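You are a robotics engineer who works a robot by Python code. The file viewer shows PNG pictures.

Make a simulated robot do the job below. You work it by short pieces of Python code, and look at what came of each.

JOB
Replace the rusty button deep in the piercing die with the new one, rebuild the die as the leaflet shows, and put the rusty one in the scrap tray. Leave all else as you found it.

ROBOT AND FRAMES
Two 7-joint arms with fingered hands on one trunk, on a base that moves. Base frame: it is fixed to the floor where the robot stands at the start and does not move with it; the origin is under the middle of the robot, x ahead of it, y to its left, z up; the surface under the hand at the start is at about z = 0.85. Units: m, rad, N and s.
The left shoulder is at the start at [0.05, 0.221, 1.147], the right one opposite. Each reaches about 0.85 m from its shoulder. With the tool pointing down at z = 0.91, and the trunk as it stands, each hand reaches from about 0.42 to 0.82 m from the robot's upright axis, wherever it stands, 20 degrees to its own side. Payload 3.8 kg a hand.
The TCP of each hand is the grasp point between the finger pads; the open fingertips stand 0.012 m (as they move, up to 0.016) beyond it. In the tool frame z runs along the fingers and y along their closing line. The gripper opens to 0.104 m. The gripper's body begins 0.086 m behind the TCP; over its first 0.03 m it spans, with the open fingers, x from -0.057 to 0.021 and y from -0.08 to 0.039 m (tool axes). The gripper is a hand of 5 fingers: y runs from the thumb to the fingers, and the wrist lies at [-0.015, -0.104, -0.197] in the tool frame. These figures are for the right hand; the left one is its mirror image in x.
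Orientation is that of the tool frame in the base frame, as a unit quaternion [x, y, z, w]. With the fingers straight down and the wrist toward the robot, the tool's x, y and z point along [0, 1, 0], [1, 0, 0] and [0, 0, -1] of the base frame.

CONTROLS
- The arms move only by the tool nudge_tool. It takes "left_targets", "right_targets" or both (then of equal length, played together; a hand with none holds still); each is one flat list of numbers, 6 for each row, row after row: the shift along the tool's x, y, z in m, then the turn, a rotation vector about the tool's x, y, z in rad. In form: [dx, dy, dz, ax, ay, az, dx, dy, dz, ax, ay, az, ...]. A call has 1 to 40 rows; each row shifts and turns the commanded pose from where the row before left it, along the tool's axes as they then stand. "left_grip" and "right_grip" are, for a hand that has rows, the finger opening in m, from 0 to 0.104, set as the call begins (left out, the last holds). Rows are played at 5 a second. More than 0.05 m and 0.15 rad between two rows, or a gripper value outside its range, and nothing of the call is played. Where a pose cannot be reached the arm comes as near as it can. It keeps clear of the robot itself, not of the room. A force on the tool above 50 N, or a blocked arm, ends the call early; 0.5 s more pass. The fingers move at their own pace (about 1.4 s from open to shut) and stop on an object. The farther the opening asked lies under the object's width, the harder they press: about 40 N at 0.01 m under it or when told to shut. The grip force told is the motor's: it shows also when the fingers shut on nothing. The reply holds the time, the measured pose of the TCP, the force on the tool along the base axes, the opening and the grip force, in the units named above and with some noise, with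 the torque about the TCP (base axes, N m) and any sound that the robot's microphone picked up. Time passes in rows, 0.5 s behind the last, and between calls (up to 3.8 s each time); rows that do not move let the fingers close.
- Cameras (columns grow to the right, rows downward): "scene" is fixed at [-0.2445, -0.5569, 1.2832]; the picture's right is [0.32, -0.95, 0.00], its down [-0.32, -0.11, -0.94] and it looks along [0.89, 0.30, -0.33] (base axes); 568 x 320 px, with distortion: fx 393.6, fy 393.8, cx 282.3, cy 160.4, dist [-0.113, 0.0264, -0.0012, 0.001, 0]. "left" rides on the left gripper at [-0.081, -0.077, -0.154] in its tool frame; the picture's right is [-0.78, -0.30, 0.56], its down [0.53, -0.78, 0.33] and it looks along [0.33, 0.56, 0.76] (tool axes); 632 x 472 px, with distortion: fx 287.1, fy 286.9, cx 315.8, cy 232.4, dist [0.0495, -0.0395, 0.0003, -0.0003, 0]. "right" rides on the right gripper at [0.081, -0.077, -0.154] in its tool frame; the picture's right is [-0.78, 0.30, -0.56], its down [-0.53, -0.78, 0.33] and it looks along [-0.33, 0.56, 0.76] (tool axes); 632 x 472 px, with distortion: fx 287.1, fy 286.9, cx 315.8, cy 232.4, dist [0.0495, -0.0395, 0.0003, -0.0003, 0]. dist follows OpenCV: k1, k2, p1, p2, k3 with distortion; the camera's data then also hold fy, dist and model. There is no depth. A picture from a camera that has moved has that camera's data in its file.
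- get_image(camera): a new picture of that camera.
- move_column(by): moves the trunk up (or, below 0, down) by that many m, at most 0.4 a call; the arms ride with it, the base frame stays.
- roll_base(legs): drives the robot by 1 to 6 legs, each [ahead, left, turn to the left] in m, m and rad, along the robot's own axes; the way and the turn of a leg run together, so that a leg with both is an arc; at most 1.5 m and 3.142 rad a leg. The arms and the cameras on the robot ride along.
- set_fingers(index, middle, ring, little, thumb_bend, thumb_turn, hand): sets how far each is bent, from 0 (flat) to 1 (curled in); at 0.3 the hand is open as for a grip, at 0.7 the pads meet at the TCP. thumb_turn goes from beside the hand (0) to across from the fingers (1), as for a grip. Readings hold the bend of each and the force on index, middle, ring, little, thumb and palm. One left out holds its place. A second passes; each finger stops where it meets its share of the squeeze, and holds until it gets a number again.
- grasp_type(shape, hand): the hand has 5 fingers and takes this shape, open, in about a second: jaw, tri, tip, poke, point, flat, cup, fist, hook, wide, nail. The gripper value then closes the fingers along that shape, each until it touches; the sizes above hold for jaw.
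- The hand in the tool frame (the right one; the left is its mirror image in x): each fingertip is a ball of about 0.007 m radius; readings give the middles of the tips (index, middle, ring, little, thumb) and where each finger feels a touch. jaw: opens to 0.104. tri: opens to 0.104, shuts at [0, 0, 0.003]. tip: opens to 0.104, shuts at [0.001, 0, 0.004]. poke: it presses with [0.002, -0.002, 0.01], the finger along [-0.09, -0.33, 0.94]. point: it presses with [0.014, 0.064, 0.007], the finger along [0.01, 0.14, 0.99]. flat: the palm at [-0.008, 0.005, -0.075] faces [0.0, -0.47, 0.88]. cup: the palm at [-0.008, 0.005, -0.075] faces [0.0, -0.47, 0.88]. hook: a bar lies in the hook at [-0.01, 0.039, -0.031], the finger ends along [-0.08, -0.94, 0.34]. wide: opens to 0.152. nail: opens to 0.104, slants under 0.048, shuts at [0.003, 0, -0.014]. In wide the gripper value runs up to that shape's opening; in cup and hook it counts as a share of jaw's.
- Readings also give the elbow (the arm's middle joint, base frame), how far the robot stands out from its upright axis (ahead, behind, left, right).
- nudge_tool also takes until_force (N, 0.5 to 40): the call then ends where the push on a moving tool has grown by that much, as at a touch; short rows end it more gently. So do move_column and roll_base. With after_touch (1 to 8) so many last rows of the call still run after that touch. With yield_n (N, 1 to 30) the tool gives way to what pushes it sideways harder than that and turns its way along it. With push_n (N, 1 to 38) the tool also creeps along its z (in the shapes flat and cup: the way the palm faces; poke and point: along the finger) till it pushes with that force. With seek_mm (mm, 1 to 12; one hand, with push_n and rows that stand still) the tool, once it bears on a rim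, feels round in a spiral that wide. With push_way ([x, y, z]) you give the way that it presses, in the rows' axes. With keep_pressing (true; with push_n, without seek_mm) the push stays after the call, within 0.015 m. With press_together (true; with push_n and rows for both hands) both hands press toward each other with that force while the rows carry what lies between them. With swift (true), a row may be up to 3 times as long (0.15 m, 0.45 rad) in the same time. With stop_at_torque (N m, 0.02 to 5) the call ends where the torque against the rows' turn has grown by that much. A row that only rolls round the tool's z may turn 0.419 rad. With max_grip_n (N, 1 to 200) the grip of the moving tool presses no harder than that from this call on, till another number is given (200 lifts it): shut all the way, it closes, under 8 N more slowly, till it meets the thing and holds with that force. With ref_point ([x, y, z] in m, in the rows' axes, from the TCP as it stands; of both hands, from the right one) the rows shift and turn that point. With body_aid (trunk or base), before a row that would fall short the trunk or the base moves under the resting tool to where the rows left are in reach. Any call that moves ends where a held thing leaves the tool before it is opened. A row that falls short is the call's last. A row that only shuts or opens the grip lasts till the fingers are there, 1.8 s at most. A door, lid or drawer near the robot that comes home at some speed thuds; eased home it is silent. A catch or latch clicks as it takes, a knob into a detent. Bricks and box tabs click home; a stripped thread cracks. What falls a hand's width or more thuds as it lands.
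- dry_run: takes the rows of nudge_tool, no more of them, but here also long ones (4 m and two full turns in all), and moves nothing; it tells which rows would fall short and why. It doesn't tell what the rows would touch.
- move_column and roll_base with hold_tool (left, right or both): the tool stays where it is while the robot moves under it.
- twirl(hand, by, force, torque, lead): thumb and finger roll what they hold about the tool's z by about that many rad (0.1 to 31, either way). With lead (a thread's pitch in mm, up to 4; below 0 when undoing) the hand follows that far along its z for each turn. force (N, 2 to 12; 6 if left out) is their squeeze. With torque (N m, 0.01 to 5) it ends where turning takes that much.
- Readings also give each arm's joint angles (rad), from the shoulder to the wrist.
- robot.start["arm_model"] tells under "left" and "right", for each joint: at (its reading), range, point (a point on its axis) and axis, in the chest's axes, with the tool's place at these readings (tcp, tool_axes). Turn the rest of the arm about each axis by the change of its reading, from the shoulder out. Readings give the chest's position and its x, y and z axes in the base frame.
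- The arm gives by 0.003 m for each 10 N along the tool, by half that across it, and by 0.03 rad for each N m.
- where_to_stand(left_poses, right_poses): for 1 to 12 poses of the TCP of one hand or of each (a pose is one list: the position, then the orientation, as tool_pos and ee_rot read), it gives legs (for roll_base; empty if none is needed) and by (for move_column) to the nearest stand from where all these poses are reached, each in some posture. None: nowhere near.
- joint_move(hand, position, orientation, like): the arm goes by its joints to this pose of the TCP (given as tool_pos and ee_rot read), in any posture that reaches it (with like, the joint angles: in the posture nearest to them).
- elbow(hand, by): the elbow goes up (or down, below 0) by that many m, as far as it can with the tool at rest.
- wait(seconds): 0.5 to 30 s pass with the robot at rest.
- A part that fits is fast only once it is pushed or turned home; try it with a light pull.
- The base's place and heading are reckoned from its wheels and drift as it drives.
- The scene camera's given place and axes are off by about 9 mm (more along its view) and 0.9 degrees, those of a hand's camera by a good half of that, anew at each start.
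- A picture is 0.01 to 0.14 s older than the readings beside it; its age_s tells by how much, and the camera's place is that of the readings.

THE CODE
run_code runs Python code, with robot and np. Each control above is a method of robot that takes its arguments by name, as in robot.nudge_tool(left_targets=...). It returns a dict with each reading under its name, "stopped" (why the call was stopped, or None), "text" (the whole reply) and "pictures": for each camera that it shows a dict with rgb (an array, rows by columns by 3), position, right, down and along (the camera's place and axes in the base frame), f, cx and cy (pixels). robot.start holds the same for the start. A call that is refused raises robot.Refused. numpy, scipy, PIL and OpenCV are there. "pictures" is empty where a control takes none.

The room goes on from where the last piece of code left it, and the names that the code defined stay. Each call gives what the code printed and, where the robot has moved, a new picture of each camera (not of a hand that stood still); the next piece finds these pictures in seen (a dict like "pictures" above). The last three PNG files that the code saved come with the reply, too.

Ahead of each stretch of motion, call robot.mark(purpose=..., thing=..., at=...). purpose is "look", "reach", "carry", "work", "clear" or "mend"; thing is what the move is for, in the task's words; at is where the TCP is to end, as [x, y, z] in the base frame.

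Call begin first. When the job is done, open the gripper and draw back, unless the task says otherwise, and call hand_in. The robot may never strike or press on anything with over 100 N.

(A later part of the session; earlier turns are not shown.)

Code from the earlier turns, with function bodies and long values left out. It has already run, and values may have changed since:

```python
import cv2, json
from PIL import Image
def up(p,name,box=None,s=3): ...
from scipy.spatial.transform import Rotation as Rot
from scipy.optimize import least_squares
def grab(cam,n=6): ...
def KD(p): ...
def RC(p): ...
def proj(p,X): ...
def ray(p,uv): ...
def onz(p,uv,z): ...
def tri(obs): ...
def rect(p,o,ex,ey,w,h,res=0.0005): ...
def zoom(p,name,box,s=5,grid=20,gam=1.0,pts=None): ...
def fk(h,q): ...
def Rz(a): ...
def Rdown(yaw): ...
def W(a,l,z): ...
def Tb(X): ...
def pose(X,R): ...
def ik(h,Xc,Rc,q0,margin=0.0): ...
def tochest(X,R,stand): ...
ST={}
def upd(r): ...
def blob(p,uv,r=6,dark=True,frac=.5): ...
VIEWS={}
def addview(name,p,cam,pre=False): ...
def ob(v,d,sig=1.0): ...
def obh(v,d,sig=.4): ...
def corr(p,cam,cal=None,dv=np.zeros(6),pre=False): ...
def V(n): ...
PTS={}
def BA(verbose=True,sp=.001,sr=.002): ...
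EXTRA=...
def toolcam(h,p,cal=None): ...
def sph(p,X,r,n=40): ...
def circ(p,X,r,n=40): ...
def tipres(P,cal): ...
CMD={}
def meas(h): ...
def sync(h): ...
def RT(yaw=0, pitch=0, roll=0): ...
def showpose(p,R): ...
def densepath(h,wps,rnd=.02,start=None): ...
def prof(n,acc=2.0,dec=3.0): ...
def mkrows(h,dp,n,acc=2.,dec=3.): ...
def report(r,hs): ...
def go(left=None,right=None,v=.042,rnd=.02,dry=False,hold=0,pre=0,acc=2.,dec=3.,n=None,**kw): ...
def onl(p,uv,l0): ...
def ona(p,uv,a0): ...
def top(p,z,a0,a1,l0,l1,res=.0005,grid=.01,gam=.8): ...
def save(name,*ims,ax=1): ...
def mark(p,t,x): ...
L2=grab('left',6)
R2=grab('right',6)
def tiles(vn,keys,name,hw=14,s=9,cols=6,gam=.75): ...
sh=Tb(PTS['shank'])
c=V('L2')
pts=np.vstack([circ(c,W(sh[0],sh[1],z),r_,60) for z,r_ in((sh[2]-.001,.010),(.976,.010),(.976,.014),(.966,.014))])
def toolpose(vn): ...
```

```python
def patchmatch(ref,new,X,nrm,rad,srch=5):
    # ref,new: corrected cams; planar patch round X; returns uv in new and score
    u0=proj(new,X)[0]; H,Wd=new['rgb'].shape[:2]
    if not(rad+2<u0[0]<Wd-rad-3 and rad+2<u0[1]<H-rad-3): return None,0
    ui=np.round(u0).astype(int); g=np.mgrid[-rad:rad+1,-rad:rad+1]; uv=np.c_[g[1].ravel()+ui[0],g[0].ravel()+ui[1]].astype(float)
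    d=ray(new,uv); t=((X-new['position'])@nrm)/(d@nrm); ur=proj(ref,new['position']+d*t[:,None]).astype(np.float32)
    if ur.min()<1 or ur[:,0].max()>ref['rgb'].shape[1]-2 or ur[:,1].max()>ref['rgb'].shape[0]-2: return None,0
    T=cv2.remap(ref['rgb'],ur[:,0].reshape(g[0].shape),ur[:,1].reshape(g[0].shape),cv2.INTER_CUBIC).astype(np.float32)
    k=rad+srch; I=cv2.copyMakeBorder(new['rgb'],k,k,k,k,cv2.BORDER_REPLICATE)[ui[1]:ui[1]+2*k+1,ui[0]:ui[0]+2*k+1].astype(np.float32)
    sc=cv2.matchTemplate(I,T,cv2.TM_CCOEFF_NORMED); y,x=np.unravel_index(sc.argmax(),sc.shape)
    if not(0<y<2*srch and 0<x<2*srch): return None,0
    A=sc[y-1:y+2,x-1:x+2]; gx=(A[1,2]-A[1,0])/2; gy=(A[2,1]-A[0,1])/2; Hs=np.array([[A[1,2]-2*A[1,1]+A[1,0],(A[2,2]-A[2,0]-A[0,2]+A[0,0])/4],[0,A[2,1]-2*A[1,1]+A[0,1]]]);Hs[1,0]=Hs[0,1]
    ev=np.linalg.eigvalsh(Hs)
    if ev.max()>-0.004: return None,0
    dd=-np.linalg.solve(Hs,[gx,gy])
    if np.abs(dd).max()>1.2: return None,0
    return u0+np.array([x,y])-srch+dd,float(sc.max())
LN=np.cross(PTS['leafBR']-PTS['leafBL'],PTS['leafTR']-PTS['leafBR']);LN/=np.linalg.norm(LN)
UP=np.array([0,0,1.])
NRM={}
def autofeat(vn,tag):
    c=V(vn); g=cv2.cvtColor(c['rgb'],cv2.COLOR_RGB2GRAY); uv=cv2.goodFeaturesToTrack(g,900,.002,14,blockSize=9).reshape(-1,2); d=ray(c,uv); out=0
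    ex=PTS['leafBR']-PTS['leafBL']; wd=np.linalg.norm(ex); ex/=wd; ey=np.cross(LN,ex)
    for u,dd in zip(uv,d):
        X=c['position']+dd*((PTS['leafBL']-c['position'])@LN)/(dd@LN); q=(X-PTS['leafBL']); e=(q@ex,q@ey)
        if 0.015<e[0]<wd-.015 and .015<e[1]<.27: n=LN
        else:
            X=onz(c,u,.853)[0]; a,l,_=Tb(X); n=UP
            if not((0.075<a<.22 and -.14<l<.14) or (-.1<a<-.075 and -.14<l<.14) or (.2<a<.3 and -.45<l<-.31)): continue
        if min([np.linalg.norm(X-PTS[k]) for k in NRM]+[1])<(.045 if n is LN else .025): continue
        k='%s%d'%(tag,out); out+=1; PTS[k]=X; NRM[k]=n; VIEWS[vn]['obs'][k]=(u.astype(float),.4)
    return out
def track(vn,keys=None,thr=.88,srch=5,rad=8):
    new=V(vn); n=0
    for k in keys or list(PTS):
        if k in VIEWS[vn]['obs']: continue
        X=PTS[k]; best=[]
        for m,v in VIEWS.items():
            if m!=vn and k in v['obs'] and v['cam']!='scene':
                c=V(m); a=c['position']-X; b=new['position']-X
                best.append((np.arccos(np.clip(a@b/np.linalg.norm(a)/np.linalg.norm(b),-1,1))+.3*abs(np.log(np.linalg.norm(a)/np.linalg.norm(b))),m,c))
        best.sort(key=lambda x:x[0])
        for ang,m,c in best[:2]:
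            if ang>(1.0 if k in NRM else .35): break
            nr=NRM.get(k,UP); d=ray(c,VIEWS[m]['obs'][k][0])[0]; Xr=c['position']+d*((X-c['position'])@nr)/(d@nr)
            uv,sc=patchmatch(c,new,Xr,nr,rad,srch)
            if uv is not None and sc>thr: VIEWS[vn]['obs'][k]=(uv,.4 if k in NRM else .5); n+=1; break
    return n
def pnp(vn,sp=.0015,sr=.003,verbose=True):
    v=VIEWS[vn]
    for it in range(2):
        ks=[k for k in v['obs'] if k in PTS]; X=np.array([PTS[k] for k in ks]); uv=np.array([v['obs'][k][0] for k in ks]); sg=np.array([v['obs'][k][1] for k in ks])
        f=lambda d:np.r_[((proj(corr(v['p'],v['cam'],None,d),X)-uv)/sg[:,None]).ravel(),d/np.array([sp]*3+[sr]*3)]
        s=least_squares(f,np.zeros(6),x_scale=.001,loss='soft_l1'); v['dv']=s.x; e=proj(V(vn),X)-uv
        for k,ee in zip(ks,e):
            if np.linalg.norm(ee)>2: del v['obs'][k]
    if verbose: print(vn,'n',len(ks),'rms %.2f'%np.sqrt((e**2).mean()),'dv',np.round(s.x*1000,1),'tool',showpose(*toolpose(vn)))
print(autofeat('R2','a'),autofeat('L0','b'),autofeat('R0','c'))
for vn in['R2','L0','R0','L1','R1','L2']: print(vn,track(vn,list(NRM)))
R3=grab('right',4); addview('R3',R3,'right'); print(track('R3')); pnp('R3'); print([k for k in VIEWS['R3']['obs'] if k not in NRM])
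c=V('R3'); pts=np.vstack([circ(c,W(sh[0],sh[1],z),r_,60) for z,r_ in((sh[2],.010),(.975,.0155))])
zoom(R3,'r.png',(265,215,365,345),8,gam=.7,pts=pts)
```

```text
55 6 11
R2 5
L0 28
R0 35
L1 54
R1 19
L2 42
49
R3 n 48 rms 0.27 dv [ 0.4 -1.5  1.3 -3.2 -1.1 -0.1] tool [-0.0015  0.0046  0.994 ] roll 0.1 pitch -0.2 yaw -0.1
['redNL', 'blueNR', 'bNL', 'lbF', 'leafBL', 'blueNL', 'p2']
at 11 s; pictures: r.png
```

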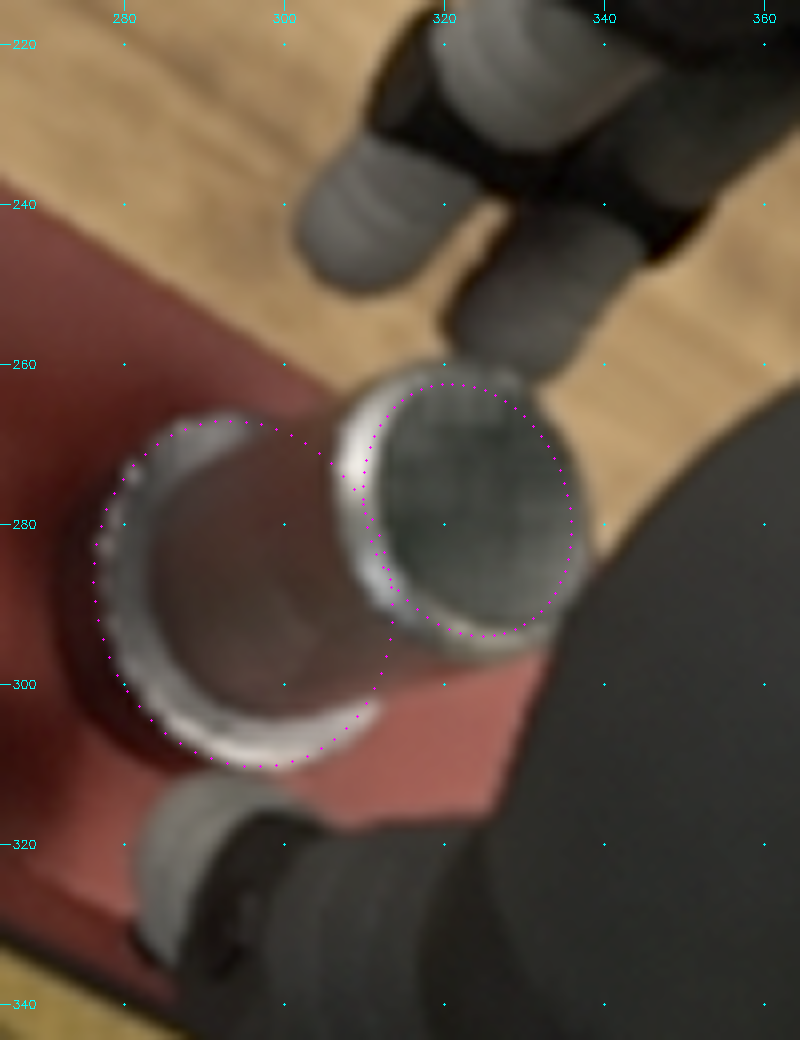

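```python
def grip(h,w,n=1,**kw):
    r=upd(robot.nudge_tool(**{h+'_targets':[0.]*6*n,h+'_grip':w},**kw)); report(r,[h]); print('     tips',ST[h+'_fingertips']); return r
def here(h): return Tb(CMD[h][0])
mark('work','shank of the die',(sh[0],sh[1],1.03))
r=grip('right',0.0,n=2,max_grip_n=20)
p=here('right')
r=go(right=[((p[0],p[1],p[2]+.035),None)],v=.006,until_force=12,hold=2)
```

```text
t 12.3 stopped: None
   left_mean force : [-0.03, -0.14, -0.06]
   right_mean force : [0.0, -0.14, -0.01]
   right_touch : [[0.0071, 0.0092, 0.004], [-0.0057, 0.0088, 0.0046], None, None, [0.0007, -0.0133, 0.0031]]
   right joints allow a turn about the tool's z of : [0.698, -3.84]
  right [-0.0024  0.0032  0.9924] roll 0.1 pitch -0.1 yaw -0.1 | meas-cmd mm [-0.6 -1.8 -1.6] deg [ 0.07  0.09 -0.08]
     F [-0.4  0.1  0.8] T [-0.02 -0.03 -0.04] w 0.0168 g 15.4 ff [7.0, 4.6, 0.1, 0.1, 11.4, 0.0] q [0.616, 0.377, -0.894, 1.957, 0.195, -1.625, 0.948]
     tips [[0.0093, 0.0126, 0.0041], [-0.0095, 0.0131, 0.0028], [-0.0249, -0.0067, -0.0579], [-0.036, -0.0085, -0.0644], [0.0003, -0.0196, 0.0028]]
t 14.7 stopped: None
   left_mean force : [-0.26, 0.28, -0.24]
   right_mean force : [0.3, -0.11, -8.7]
   right_touch : [[0.0088, 0.0083, 0.005], [-0.0068, 0.0096, 0.0042], None, None, [0.0023, -0.0142, 0.003]]
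   right joints allow a turn about the tool's z of : [0.524, -3.84]
  right [-0.002   0.0033  1.0283] roll 0.1 pitch -0.2 yaw -0.1 | meas-cmd mm [-0.2 -1.7 -0.7] deg [ 0.13  0.19 -0.08]
     F [-0.3  0.  -9.7] T [-0.04  0.01 -0.01] w 0.0105 g 20.2 ff [11.7, 8.7, 0.0, 0.0, 18.7, 0.1] q [0.672, 0.365, -0.867, 1.991, 0.243, -1.709, 0.934]
at 15 s; pictures: scene, right
```

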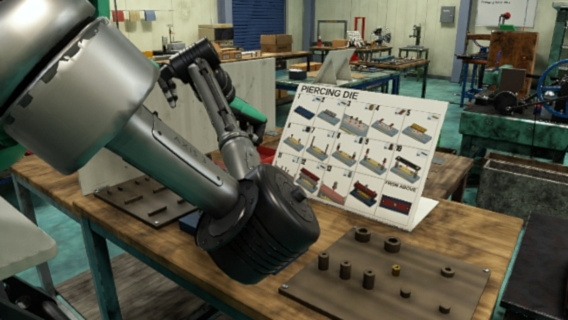

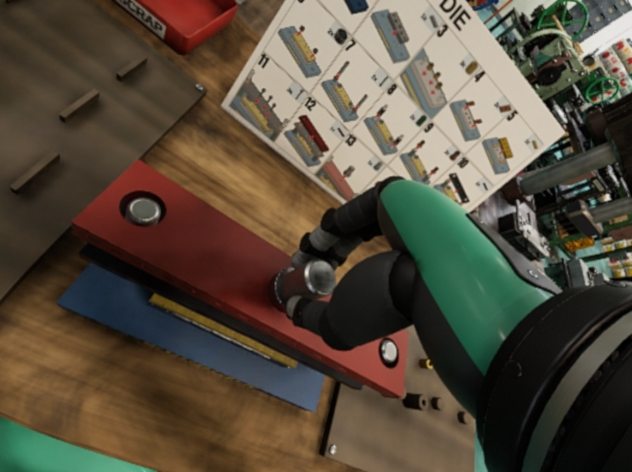

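```python
R4=grab('right',8); L4=grab('left',8); addview('R4',R4,'right'); addview('L4',L4,'left')
MOV=['redNL','redNR','redFL','redFR','shank','pilL','pilR']
def fixedkeys(): return [k for k in PTS if k not in MOV]
for vn in('R4','L4'): track(vn,fixedkeys()); pnp(vn)
dz=.0355
for vn,nm,box,s in(('R4','r.png',(50,140,440,420),4),('L4','l.png',(400,0,632,230),5)):
    c=V(vn); pts=np.vstack([proj(c,[PTS[k]+[0,0,dz] for k in['redNL','redNR','redFL','redFR']]),circ(c,PTS['shank']+[0,0,dz],.01),circ(c,PTS['shank']+[0,0,dz-.035],.0155)])
    zoom(c,nm,box,s,gam=.7,pts=pts)
ex=PTS['leafBR']-PTS['leafBL']; wd=np.linalg.norm(ex); ex/=wd; ey=np.cross(LN,ex)
def leaf(vn,x0,x1,y0,y1,res=.0002): return rect(V(vn),PTS['leafBL']+ex*x0+ey*y1,ex,-ey,x1-x0,y1-y0,res)
save('a.png',np.hstack([leaf(v,.17,.26,0,.095) for v in('L0','R0','L2')]),np.hstack([leaf(v,.0,.09,0.09,.185) for v in('L0','R3','R4')]),ax=0)
```

```text
R4 n 47 rms 0.30 dv [-0.1  0.1  0.4 -2.5 -1.2 -1.5] tool [-0.001   0.0046  1.0289] roll 0.0 pitch -0.2 yaw -0.1
L4 n 42 rms 0.50 dv [-1.2 -0.7  0.3  3.2  4.6 -1.8] tool [0.0029 0.2992 1.0983] roll -0.5 pitch 0.1 yaw -35.2
at 15 s; pictures: r.png, l.png, a.png
```

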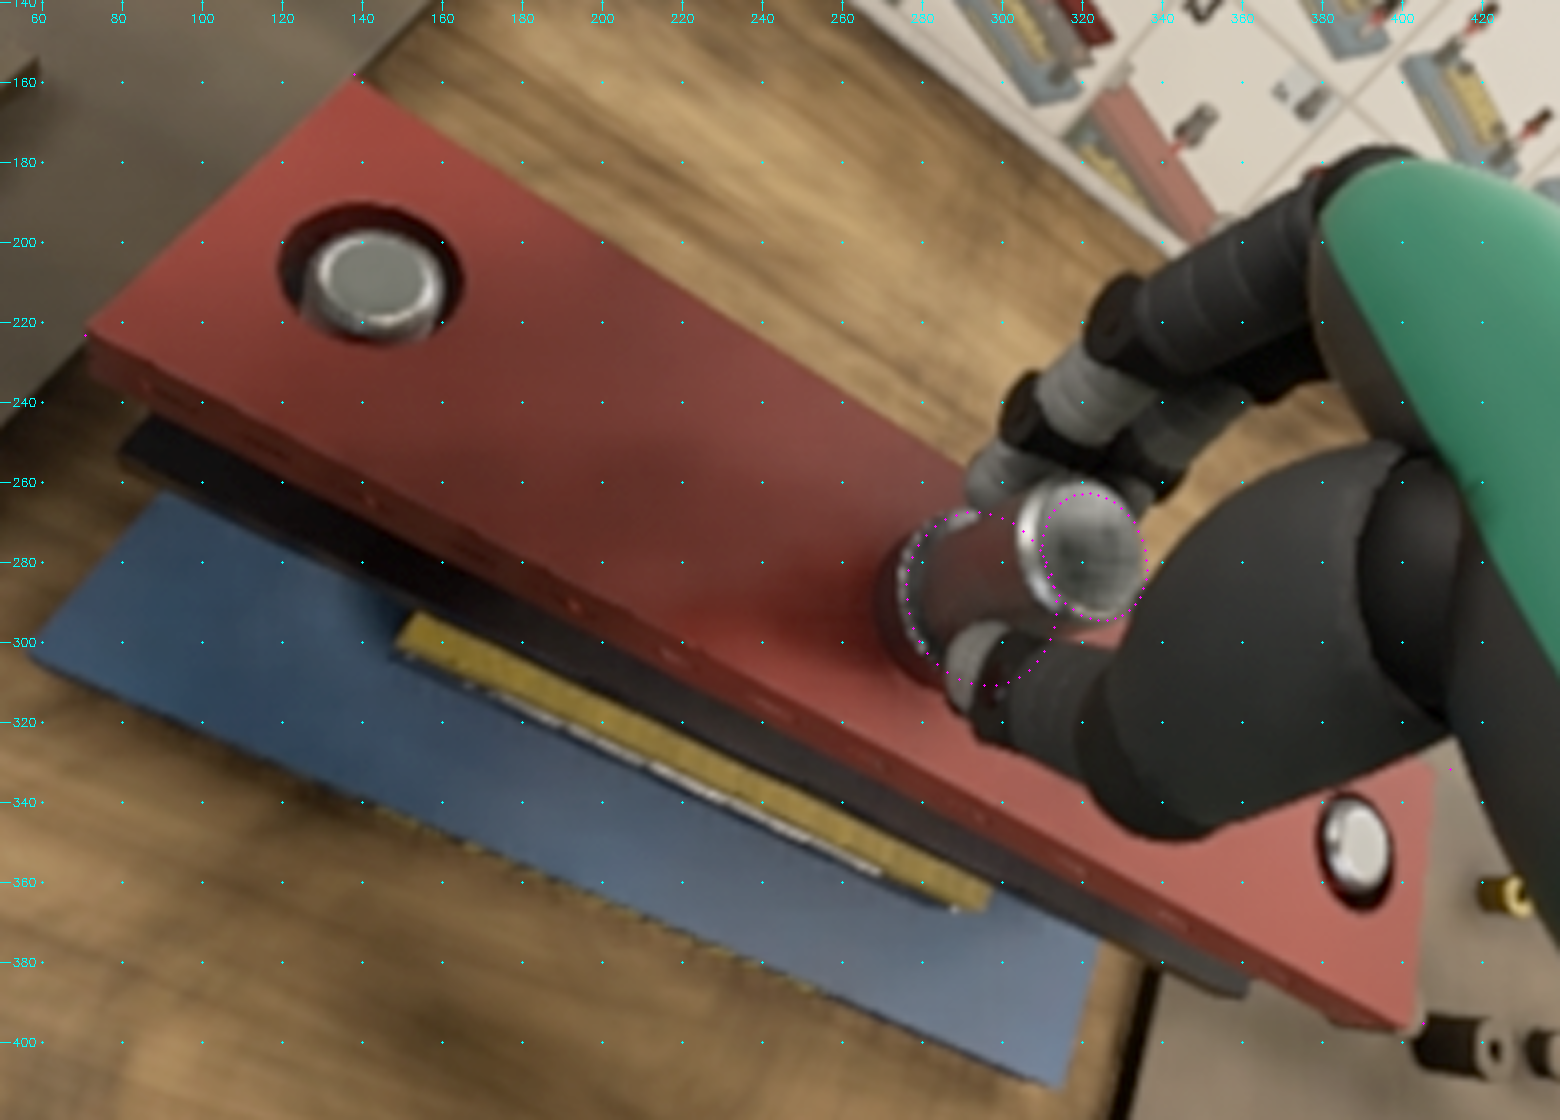

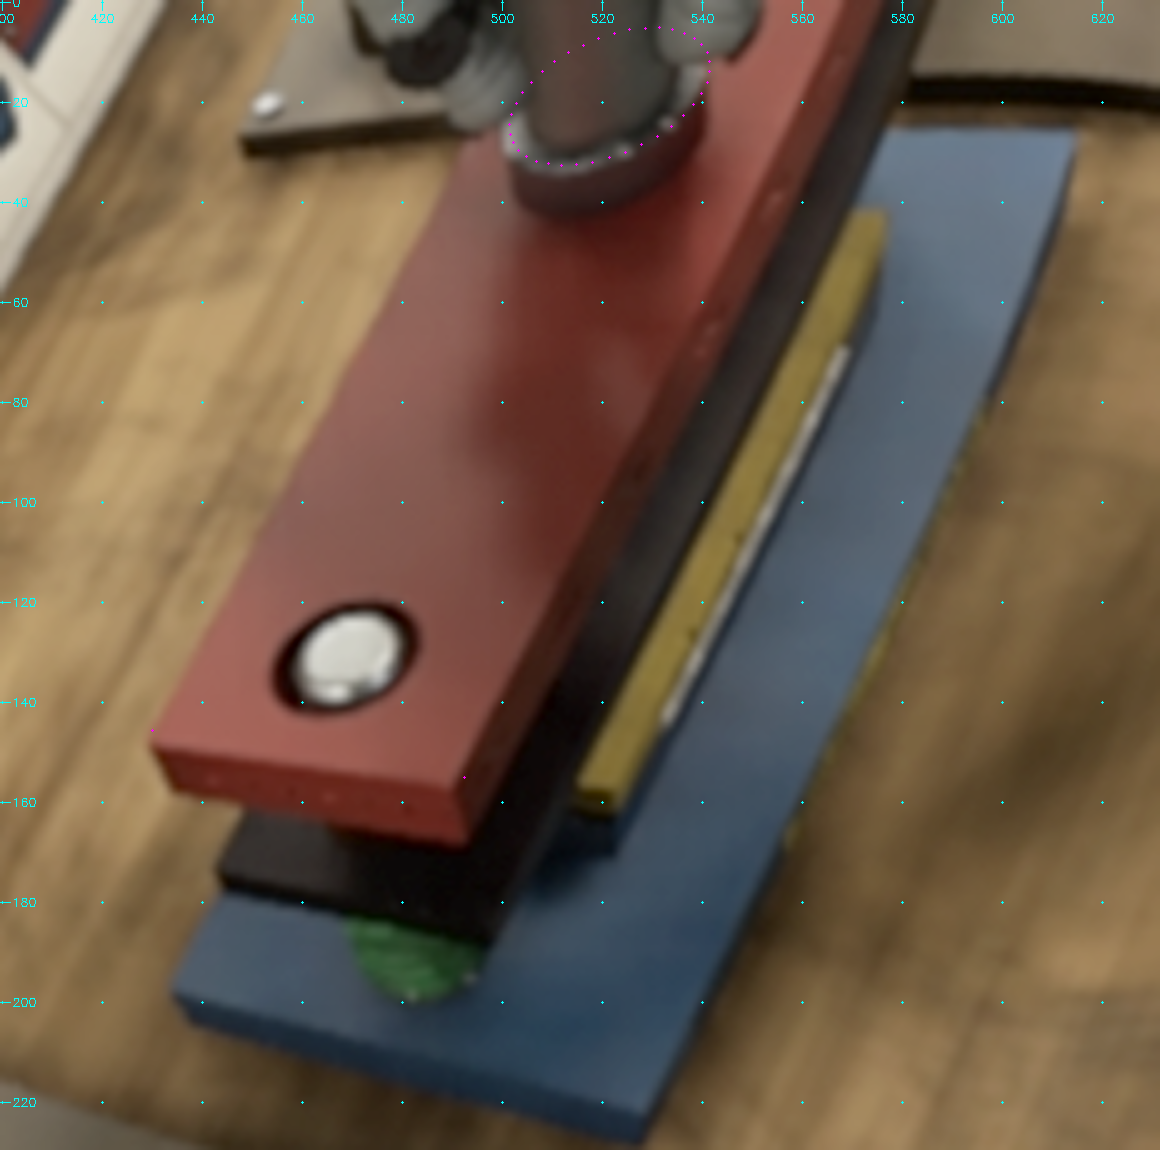

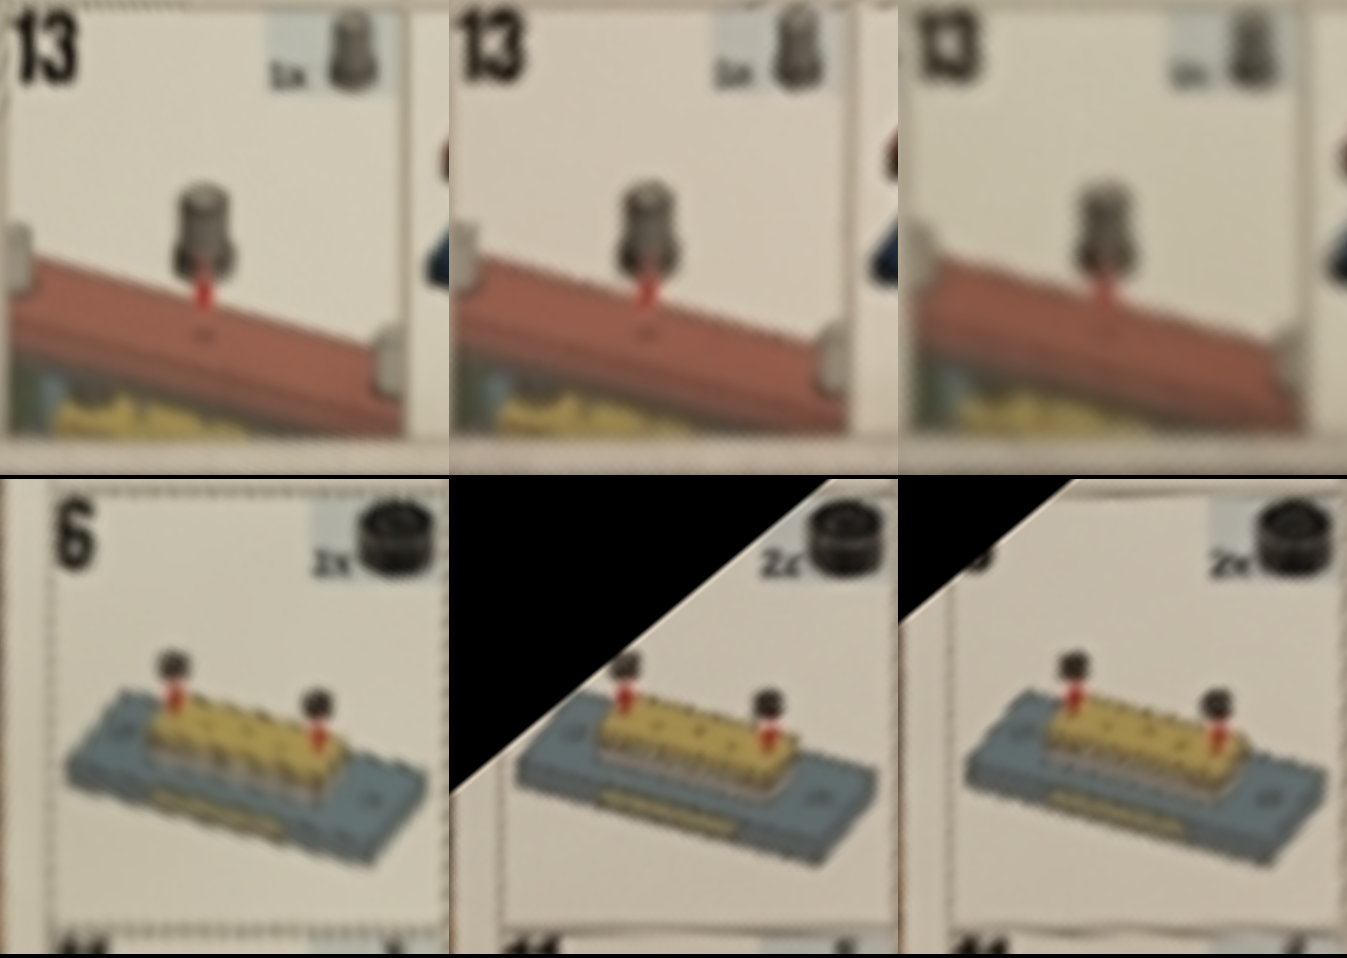

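```python
REC={}
REC['red_pick']=dict(vis=toolpose('R3'),vis_up=toolpose('R4'),cmd_up=CMD['right'],meas_up=meas('right'))
p=here('right')
mark('carry','top plate with shank',(0.16,p[1],.902))
r=go(right=[((p[0],p[1],1.075),None),((0.08,p[1],1.072),None),((0.16,p[1],1.0),None),((0.16,p[1],.917),None)],v=.026,rnd=.025,acc=3,dec=3)
print(Tb(ST['right_elbow']),ST['right_fingertips'])
```

```text
t 18.9 stopped: None
   right_touch : [[0.0069, 0.0108, 0.005], [-0.0047, 0.0088, 0.0064], None, None, [0.0017, -0.0143, 0.0028]]
   right joints allow a turn about the tool's z of : [0.873, -1.222]
  right [0.1595 0.0049 0.9161] roll 0.1 pitch -0.2 yaw -0.1 | meas-cmd mm [-0.5 -0.2 -0.9] deg [ 0.13  0.19 -0.08]
     F [-0.3 -0.3 -9.2] T [-0.03 -0.04 -0.01] w 0.0104 g 19.8 ff [15.4, 12.4, 0.0, 0.1, 18.5, 0.0] q [0.838, 0.112, -0.855, 1.091, 0.227, -1.133, 0.745]
[-0.2151 -0.1987  1.1229] [[0.0088, 0.0139, 0.005], [-0.009, 0.0127, 0.0043], [-0.0259, -0.0036, -0.0659], [-0.0363, -0.0064, -0.071], [0.0015, -0.0182, 0.0017]]
at 19 s; pictures: scene, right
```

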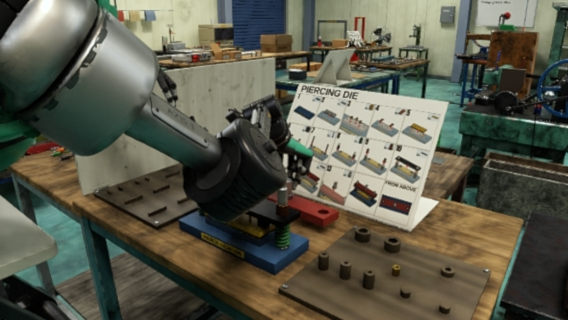

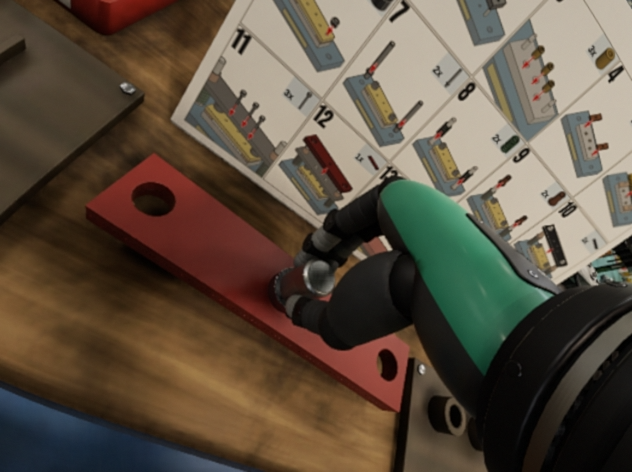

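```python
R5=grab('right',8); addview('R5',R5,'right'); track('R5',fixedkeys()); pnp('R5')
save('a.png',leaf('R5',0,.34,0,.285,.00022))
p=here('right')
r=go(right=[((p[0],p[1],.893),None)],v=.004,until_force=8,acc=1,dec=1)
```

```text
R5 n 22 rms 0.56 dv [ 0.5 -0.8 -1.6 -2.  -3.2 -1.5] tool [0.1585 0.0052 0.9182] roll 0.1 pitch -0.5 yaw -0.0
t 21.4 stopped: stopped in row 8 (right hand): the force on the tool changed by as much as was asked; the commanded pose now lies on the row's line, as far along as the tool got
   right_touch : [[0.0089, 0.008, 0.0051], [-0.0062, 0.0084, 0.0053], None, None, [0.0001, -0.0141, 0.0021]]
   right joints allow a turn about the tool's z of : [0.873, -1.047]
   stopped in row 8 (right hand) : the force on the tool changed by as much as was asked; the commanded pose now lies on the row's line, as far along as the tool got
  right [0.1589 0.0037 0.8992] roll 0.0 pitch 0.2 yaw -0.1 | meas-cmd mm [-1.1 -1.3  6.2] deg [ 0.03 -0.16 -0.08]
     F [ 0.1  0.  -5.9] T [ 0.02 -0.08  0.03] w 0.0116 g 19.6 ff [13.5, 9.0, 0.0, 0.1, 20.0, 0.0] q [0.824, 0.098, -0.86, 1.044, 0.206, -1.079, 0.754]
at 21 s; pictures: scene, right, a.png
```

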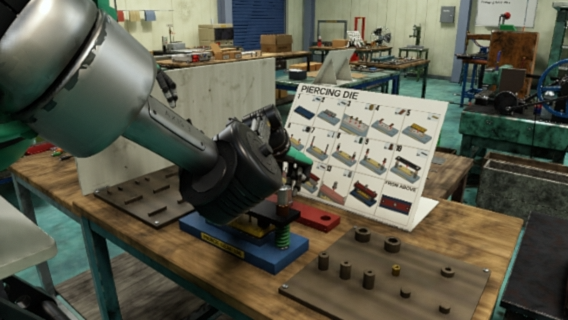

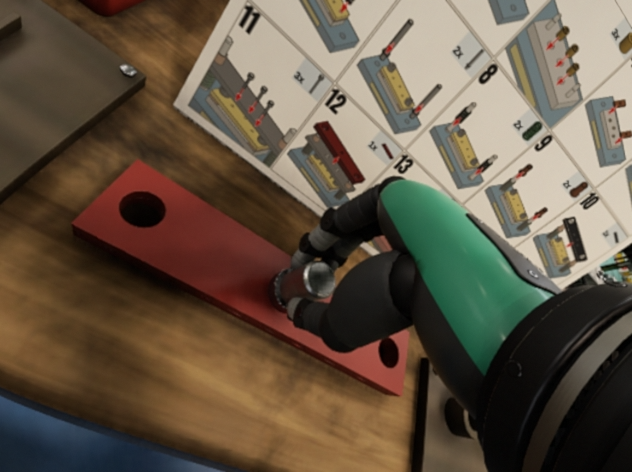

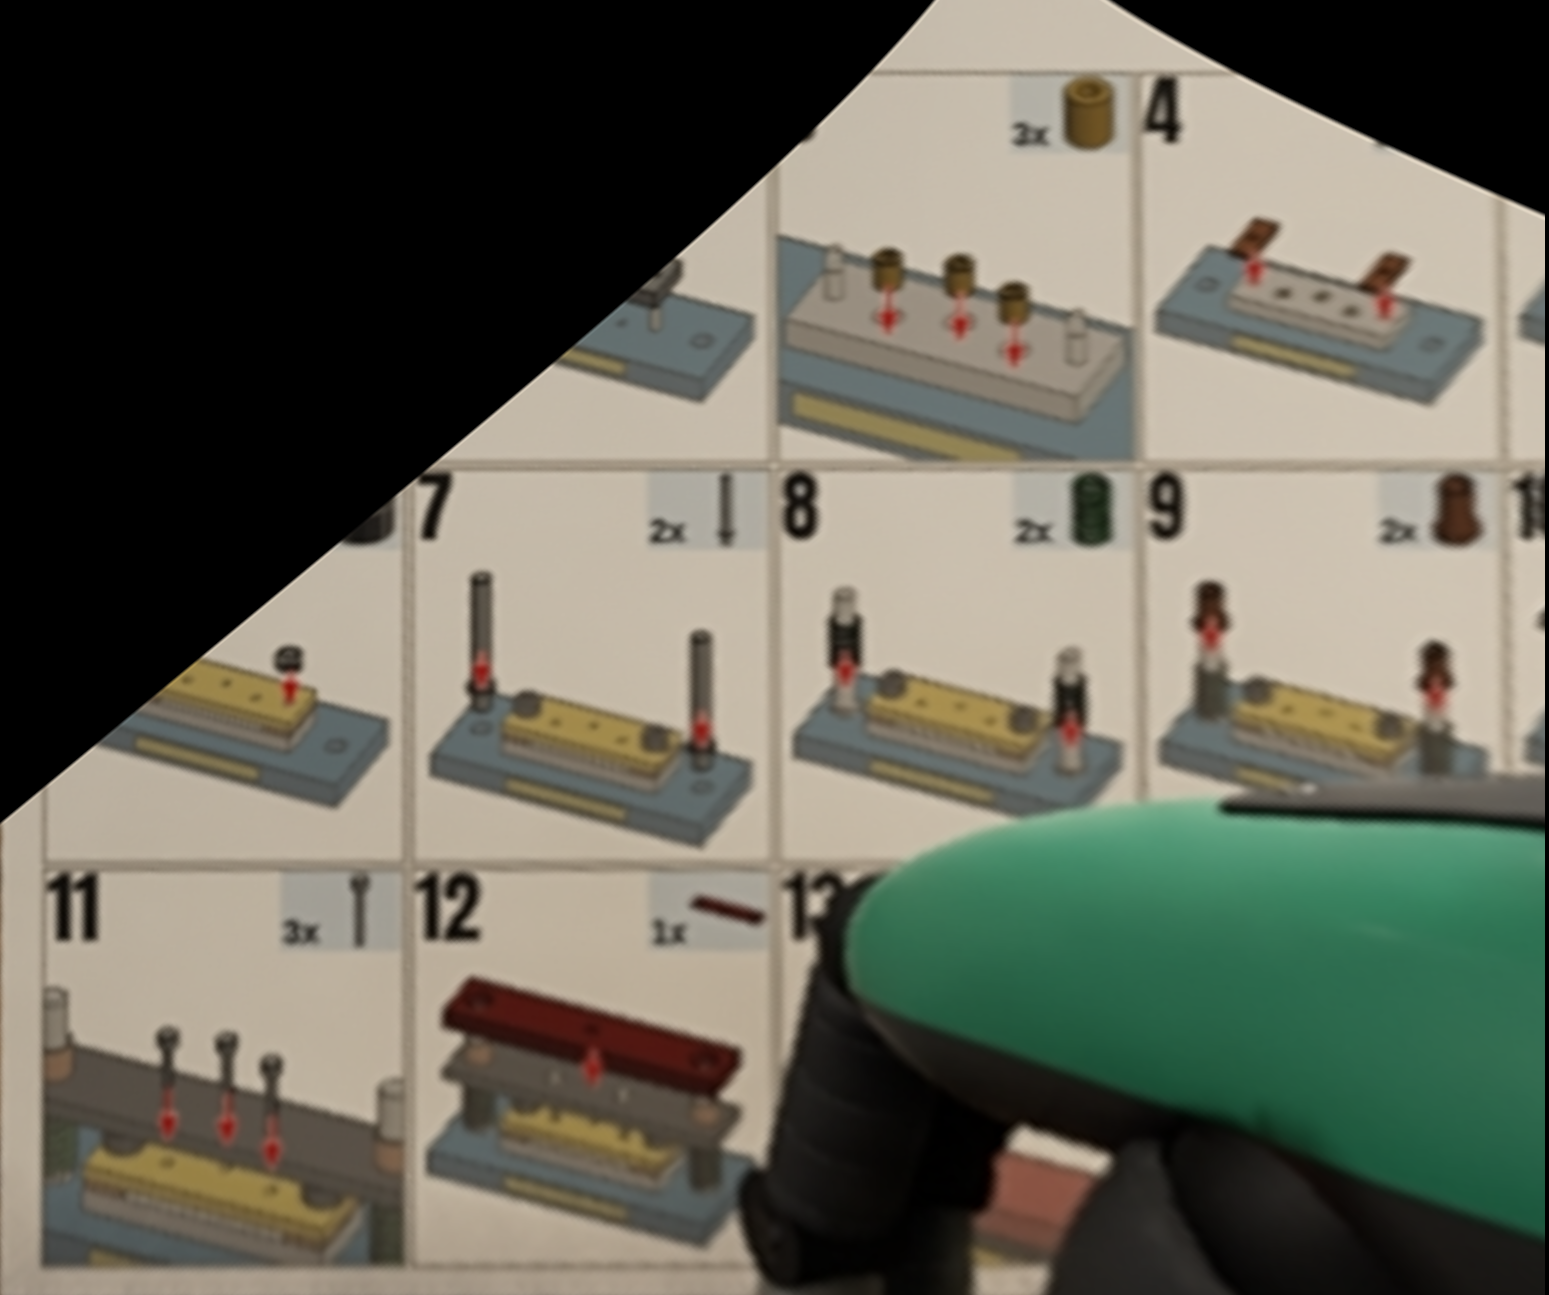

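```python
R6=grab('right',6); addview('R6',R6,'right'); track('R6',fixedkeys()); pnp('R6')
REC['red_drop']=dict(vis=toolpose('R6'),meas=meas('right'))
L5=grab('left',10); addview('L5',L5,'left'); VIEWS['L5']['dv']=VIEWS['L2']['dv'].copy()
S3=grab('scene',6)
zoom(L5,'l.png',(420,0,632,230),6,gam=.55)
save('r.png',R4['rgb'][120:440,40:440],R5['rgb'][120:440,40:440],R6['rgb'][120:440,40:440])
zoom(S3,'s.png',(170,100,350,290),6,gam=.6)
```

```text
R6 n 18 rms 0.36 dv [ 0.1  0.1 -0.4 -1.9 -3.3 -2.1] tool [0.1592 0.0048 0.8989] roll 0.1 pitch -0.0 yaw -0.1
at 21 s; pictures: l.png, r.png, s.png
```

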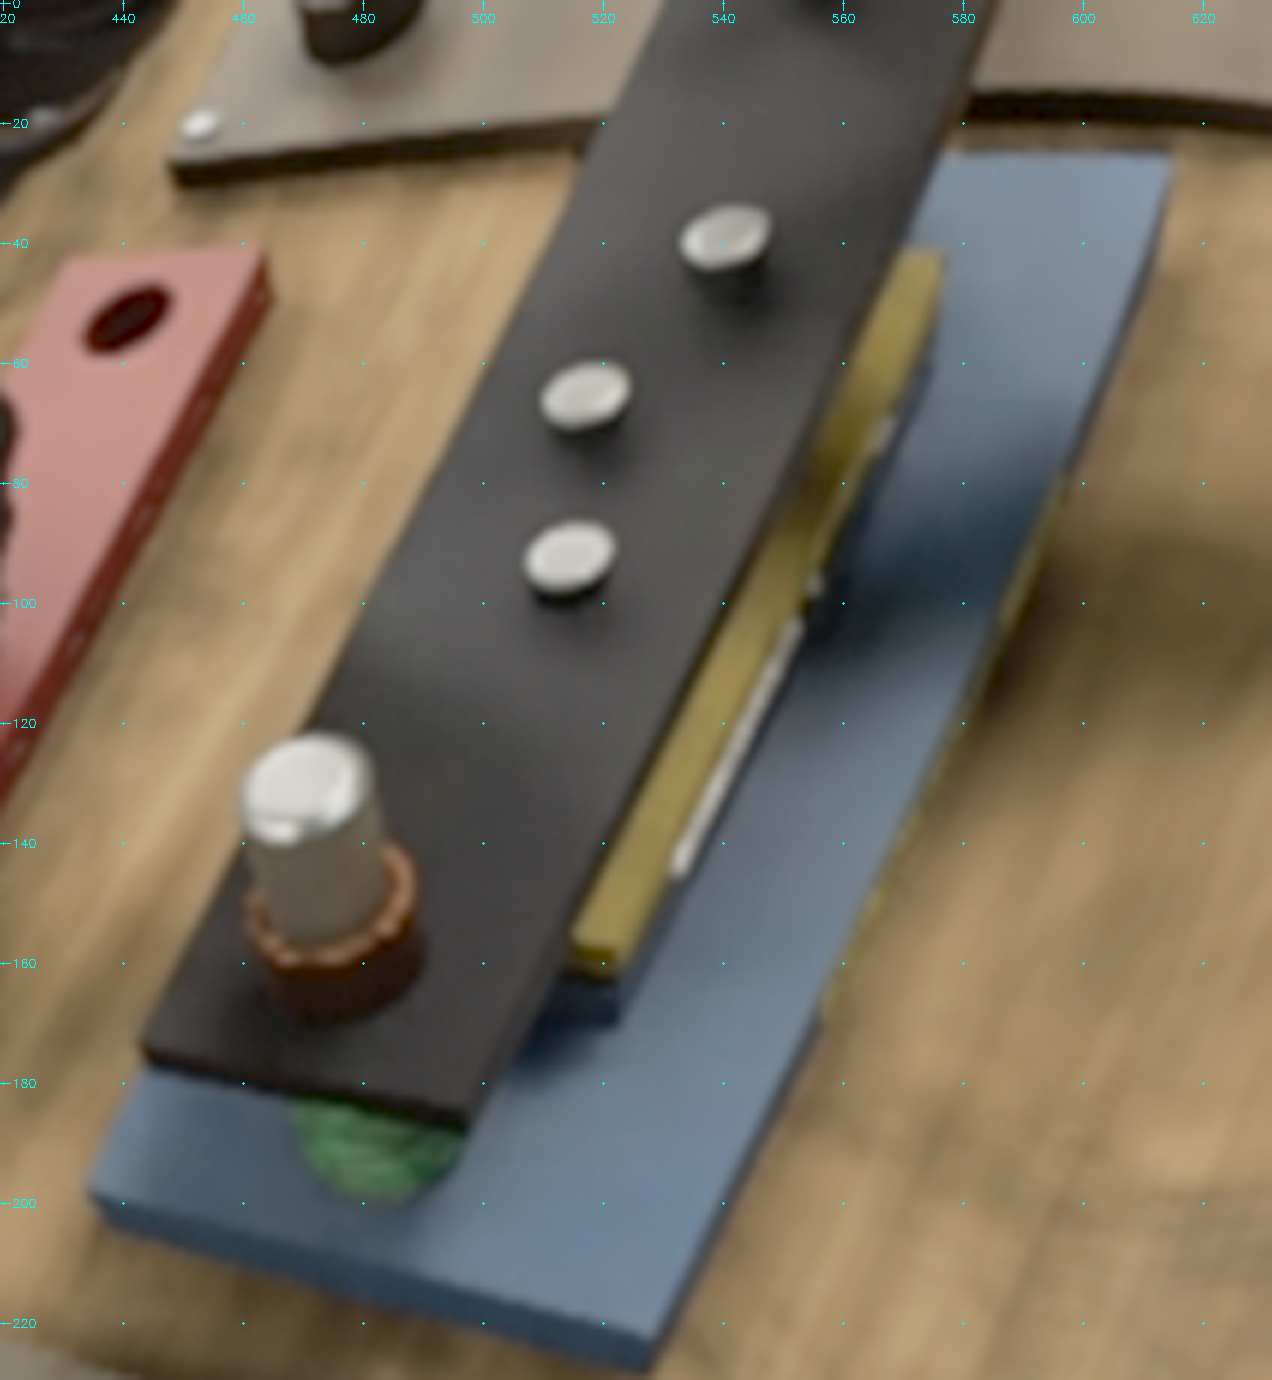

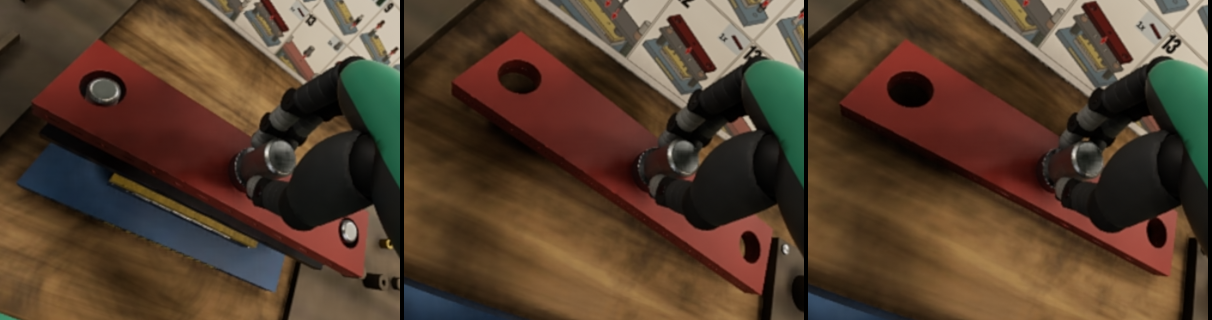

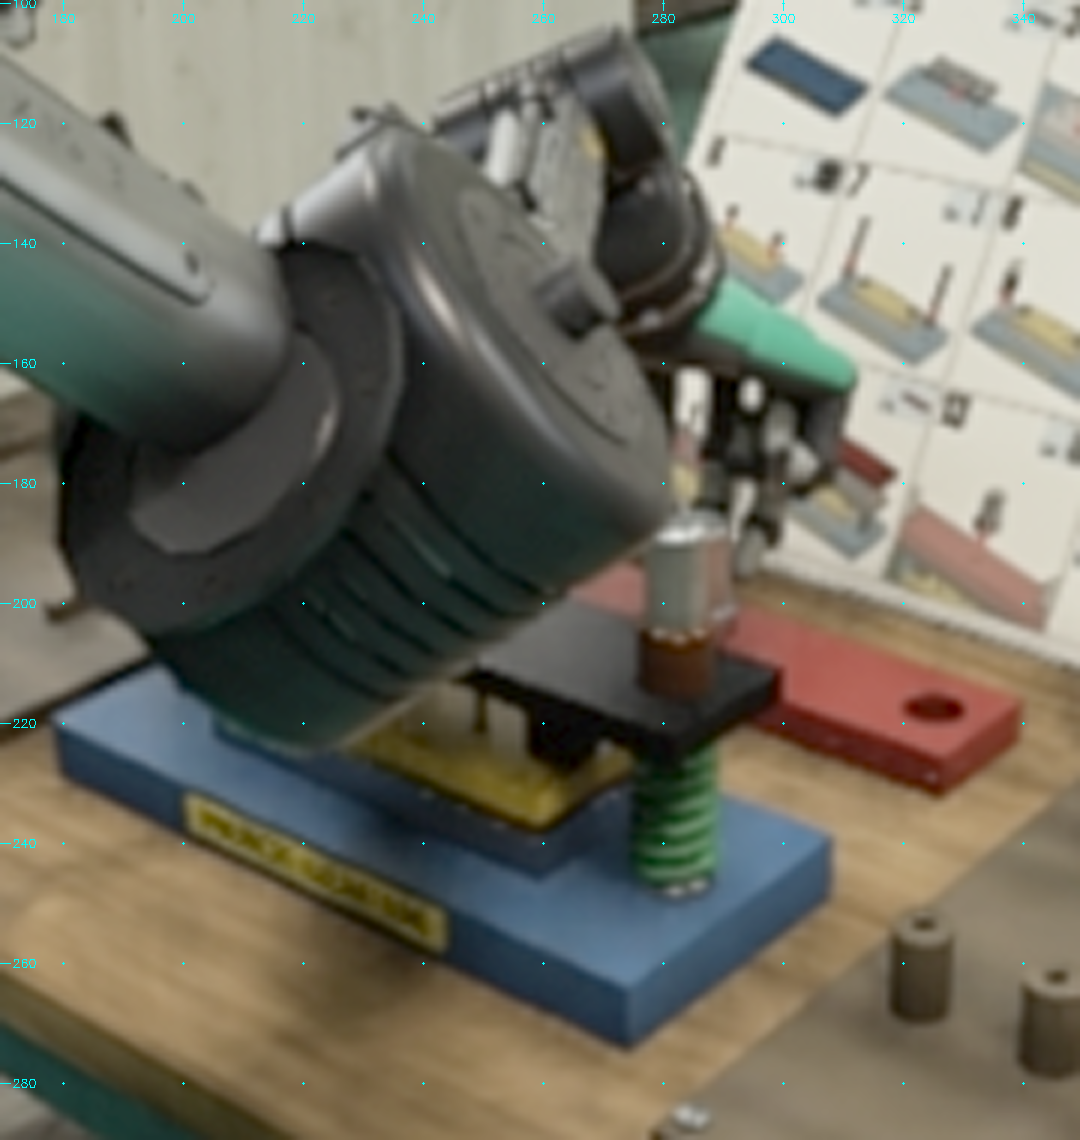

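```python
c=V('L5'); ph=[Tb(x) for x in onz(c,[(514.5,92),(517,65.5),(540.5,39)],.954)]; print(ph)
print('holder corners',[Tb(x) for x in onz(c,[(443,173),(497.5,185)],.947)])
p=here('right')
mark('clear','top plate with shank',(p[0],p[1],.95))
r=upd(robot.nudge_tool(right_targets=[0,0,0.0005,0,0,0]+[0]*6,right_grip=0.042)); report(r,['right'])
CMD['right']=(toolpose('R6')[0]-[0,0,.0005],RT(0)@Rot.from_matrix(RT(0).T@meas('right')[1]).as_matrix())
mark('reach','right punch',(ph[2][0],ph[2][1],.99))
r=go(right=[((p[0],p[1],.97),RT(0)),((0.07,-0.015,1.01),None),((ph[2][0],ph[2][1],1.0),None),((ph[2][0],ph[2][1],.985),None)],v=.035,rnd=.025,right_grip=0.03+0.012)
```

```text
[array([-0.0063,  0.0392,  0.954 ]), array([0.0037, 0.0067, 0.954 ]), array([-0.0062, -0.0264,  0.954 ])]
holder corners [array([0.0246, 0.1371, 0.947 ]), array([-0.0301,  0.1384,  0.947 ])]
t 24.0 stopped: None
   right joints allow a turn about the tool's z of : [0.698, -1.047]
  right [0.1582 0.004  0.8974] roll -0.2 pitch -0.3 yaw 0.1 | meas-cmd mm [-0.6  0.3 -1.8] deg [-0.24  0.46  0.16]
     F [-0.4 -0.2  0.5] T [ 0.03 -0.01 -0.02] w 0.042 g 0.1 ff [0.1, 0.1, 0.1, 0.0, 0.1, 0.0] q [0.829, 0.091, -0.86, 1.025, 0.209, -1.079, 0.747]
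t 26.6 stopped: None
   right joints allow a turn about the tool's z of : [0.698, -3.84]
  right [-0.0069 -0.0275  0.9839] roll -0.1 pitch 0.1 yaw 0.1 | meas-cmd mm [-0.7 -1.2 -1.1] deg [-0.07 -0.09  0.08]
     F [ 0.2 -0.5 -1.5] T [-0.02 -0.01  0.01] w 0.042 g 0.1 ff [0.1, 0.0, 0.1, 0.1, 0.1, 0.0] q [0.522, 0.443, -0.822, 2.007, 0.185, -1.581, 0.895]
at 27 s; pictures: scene, right
```

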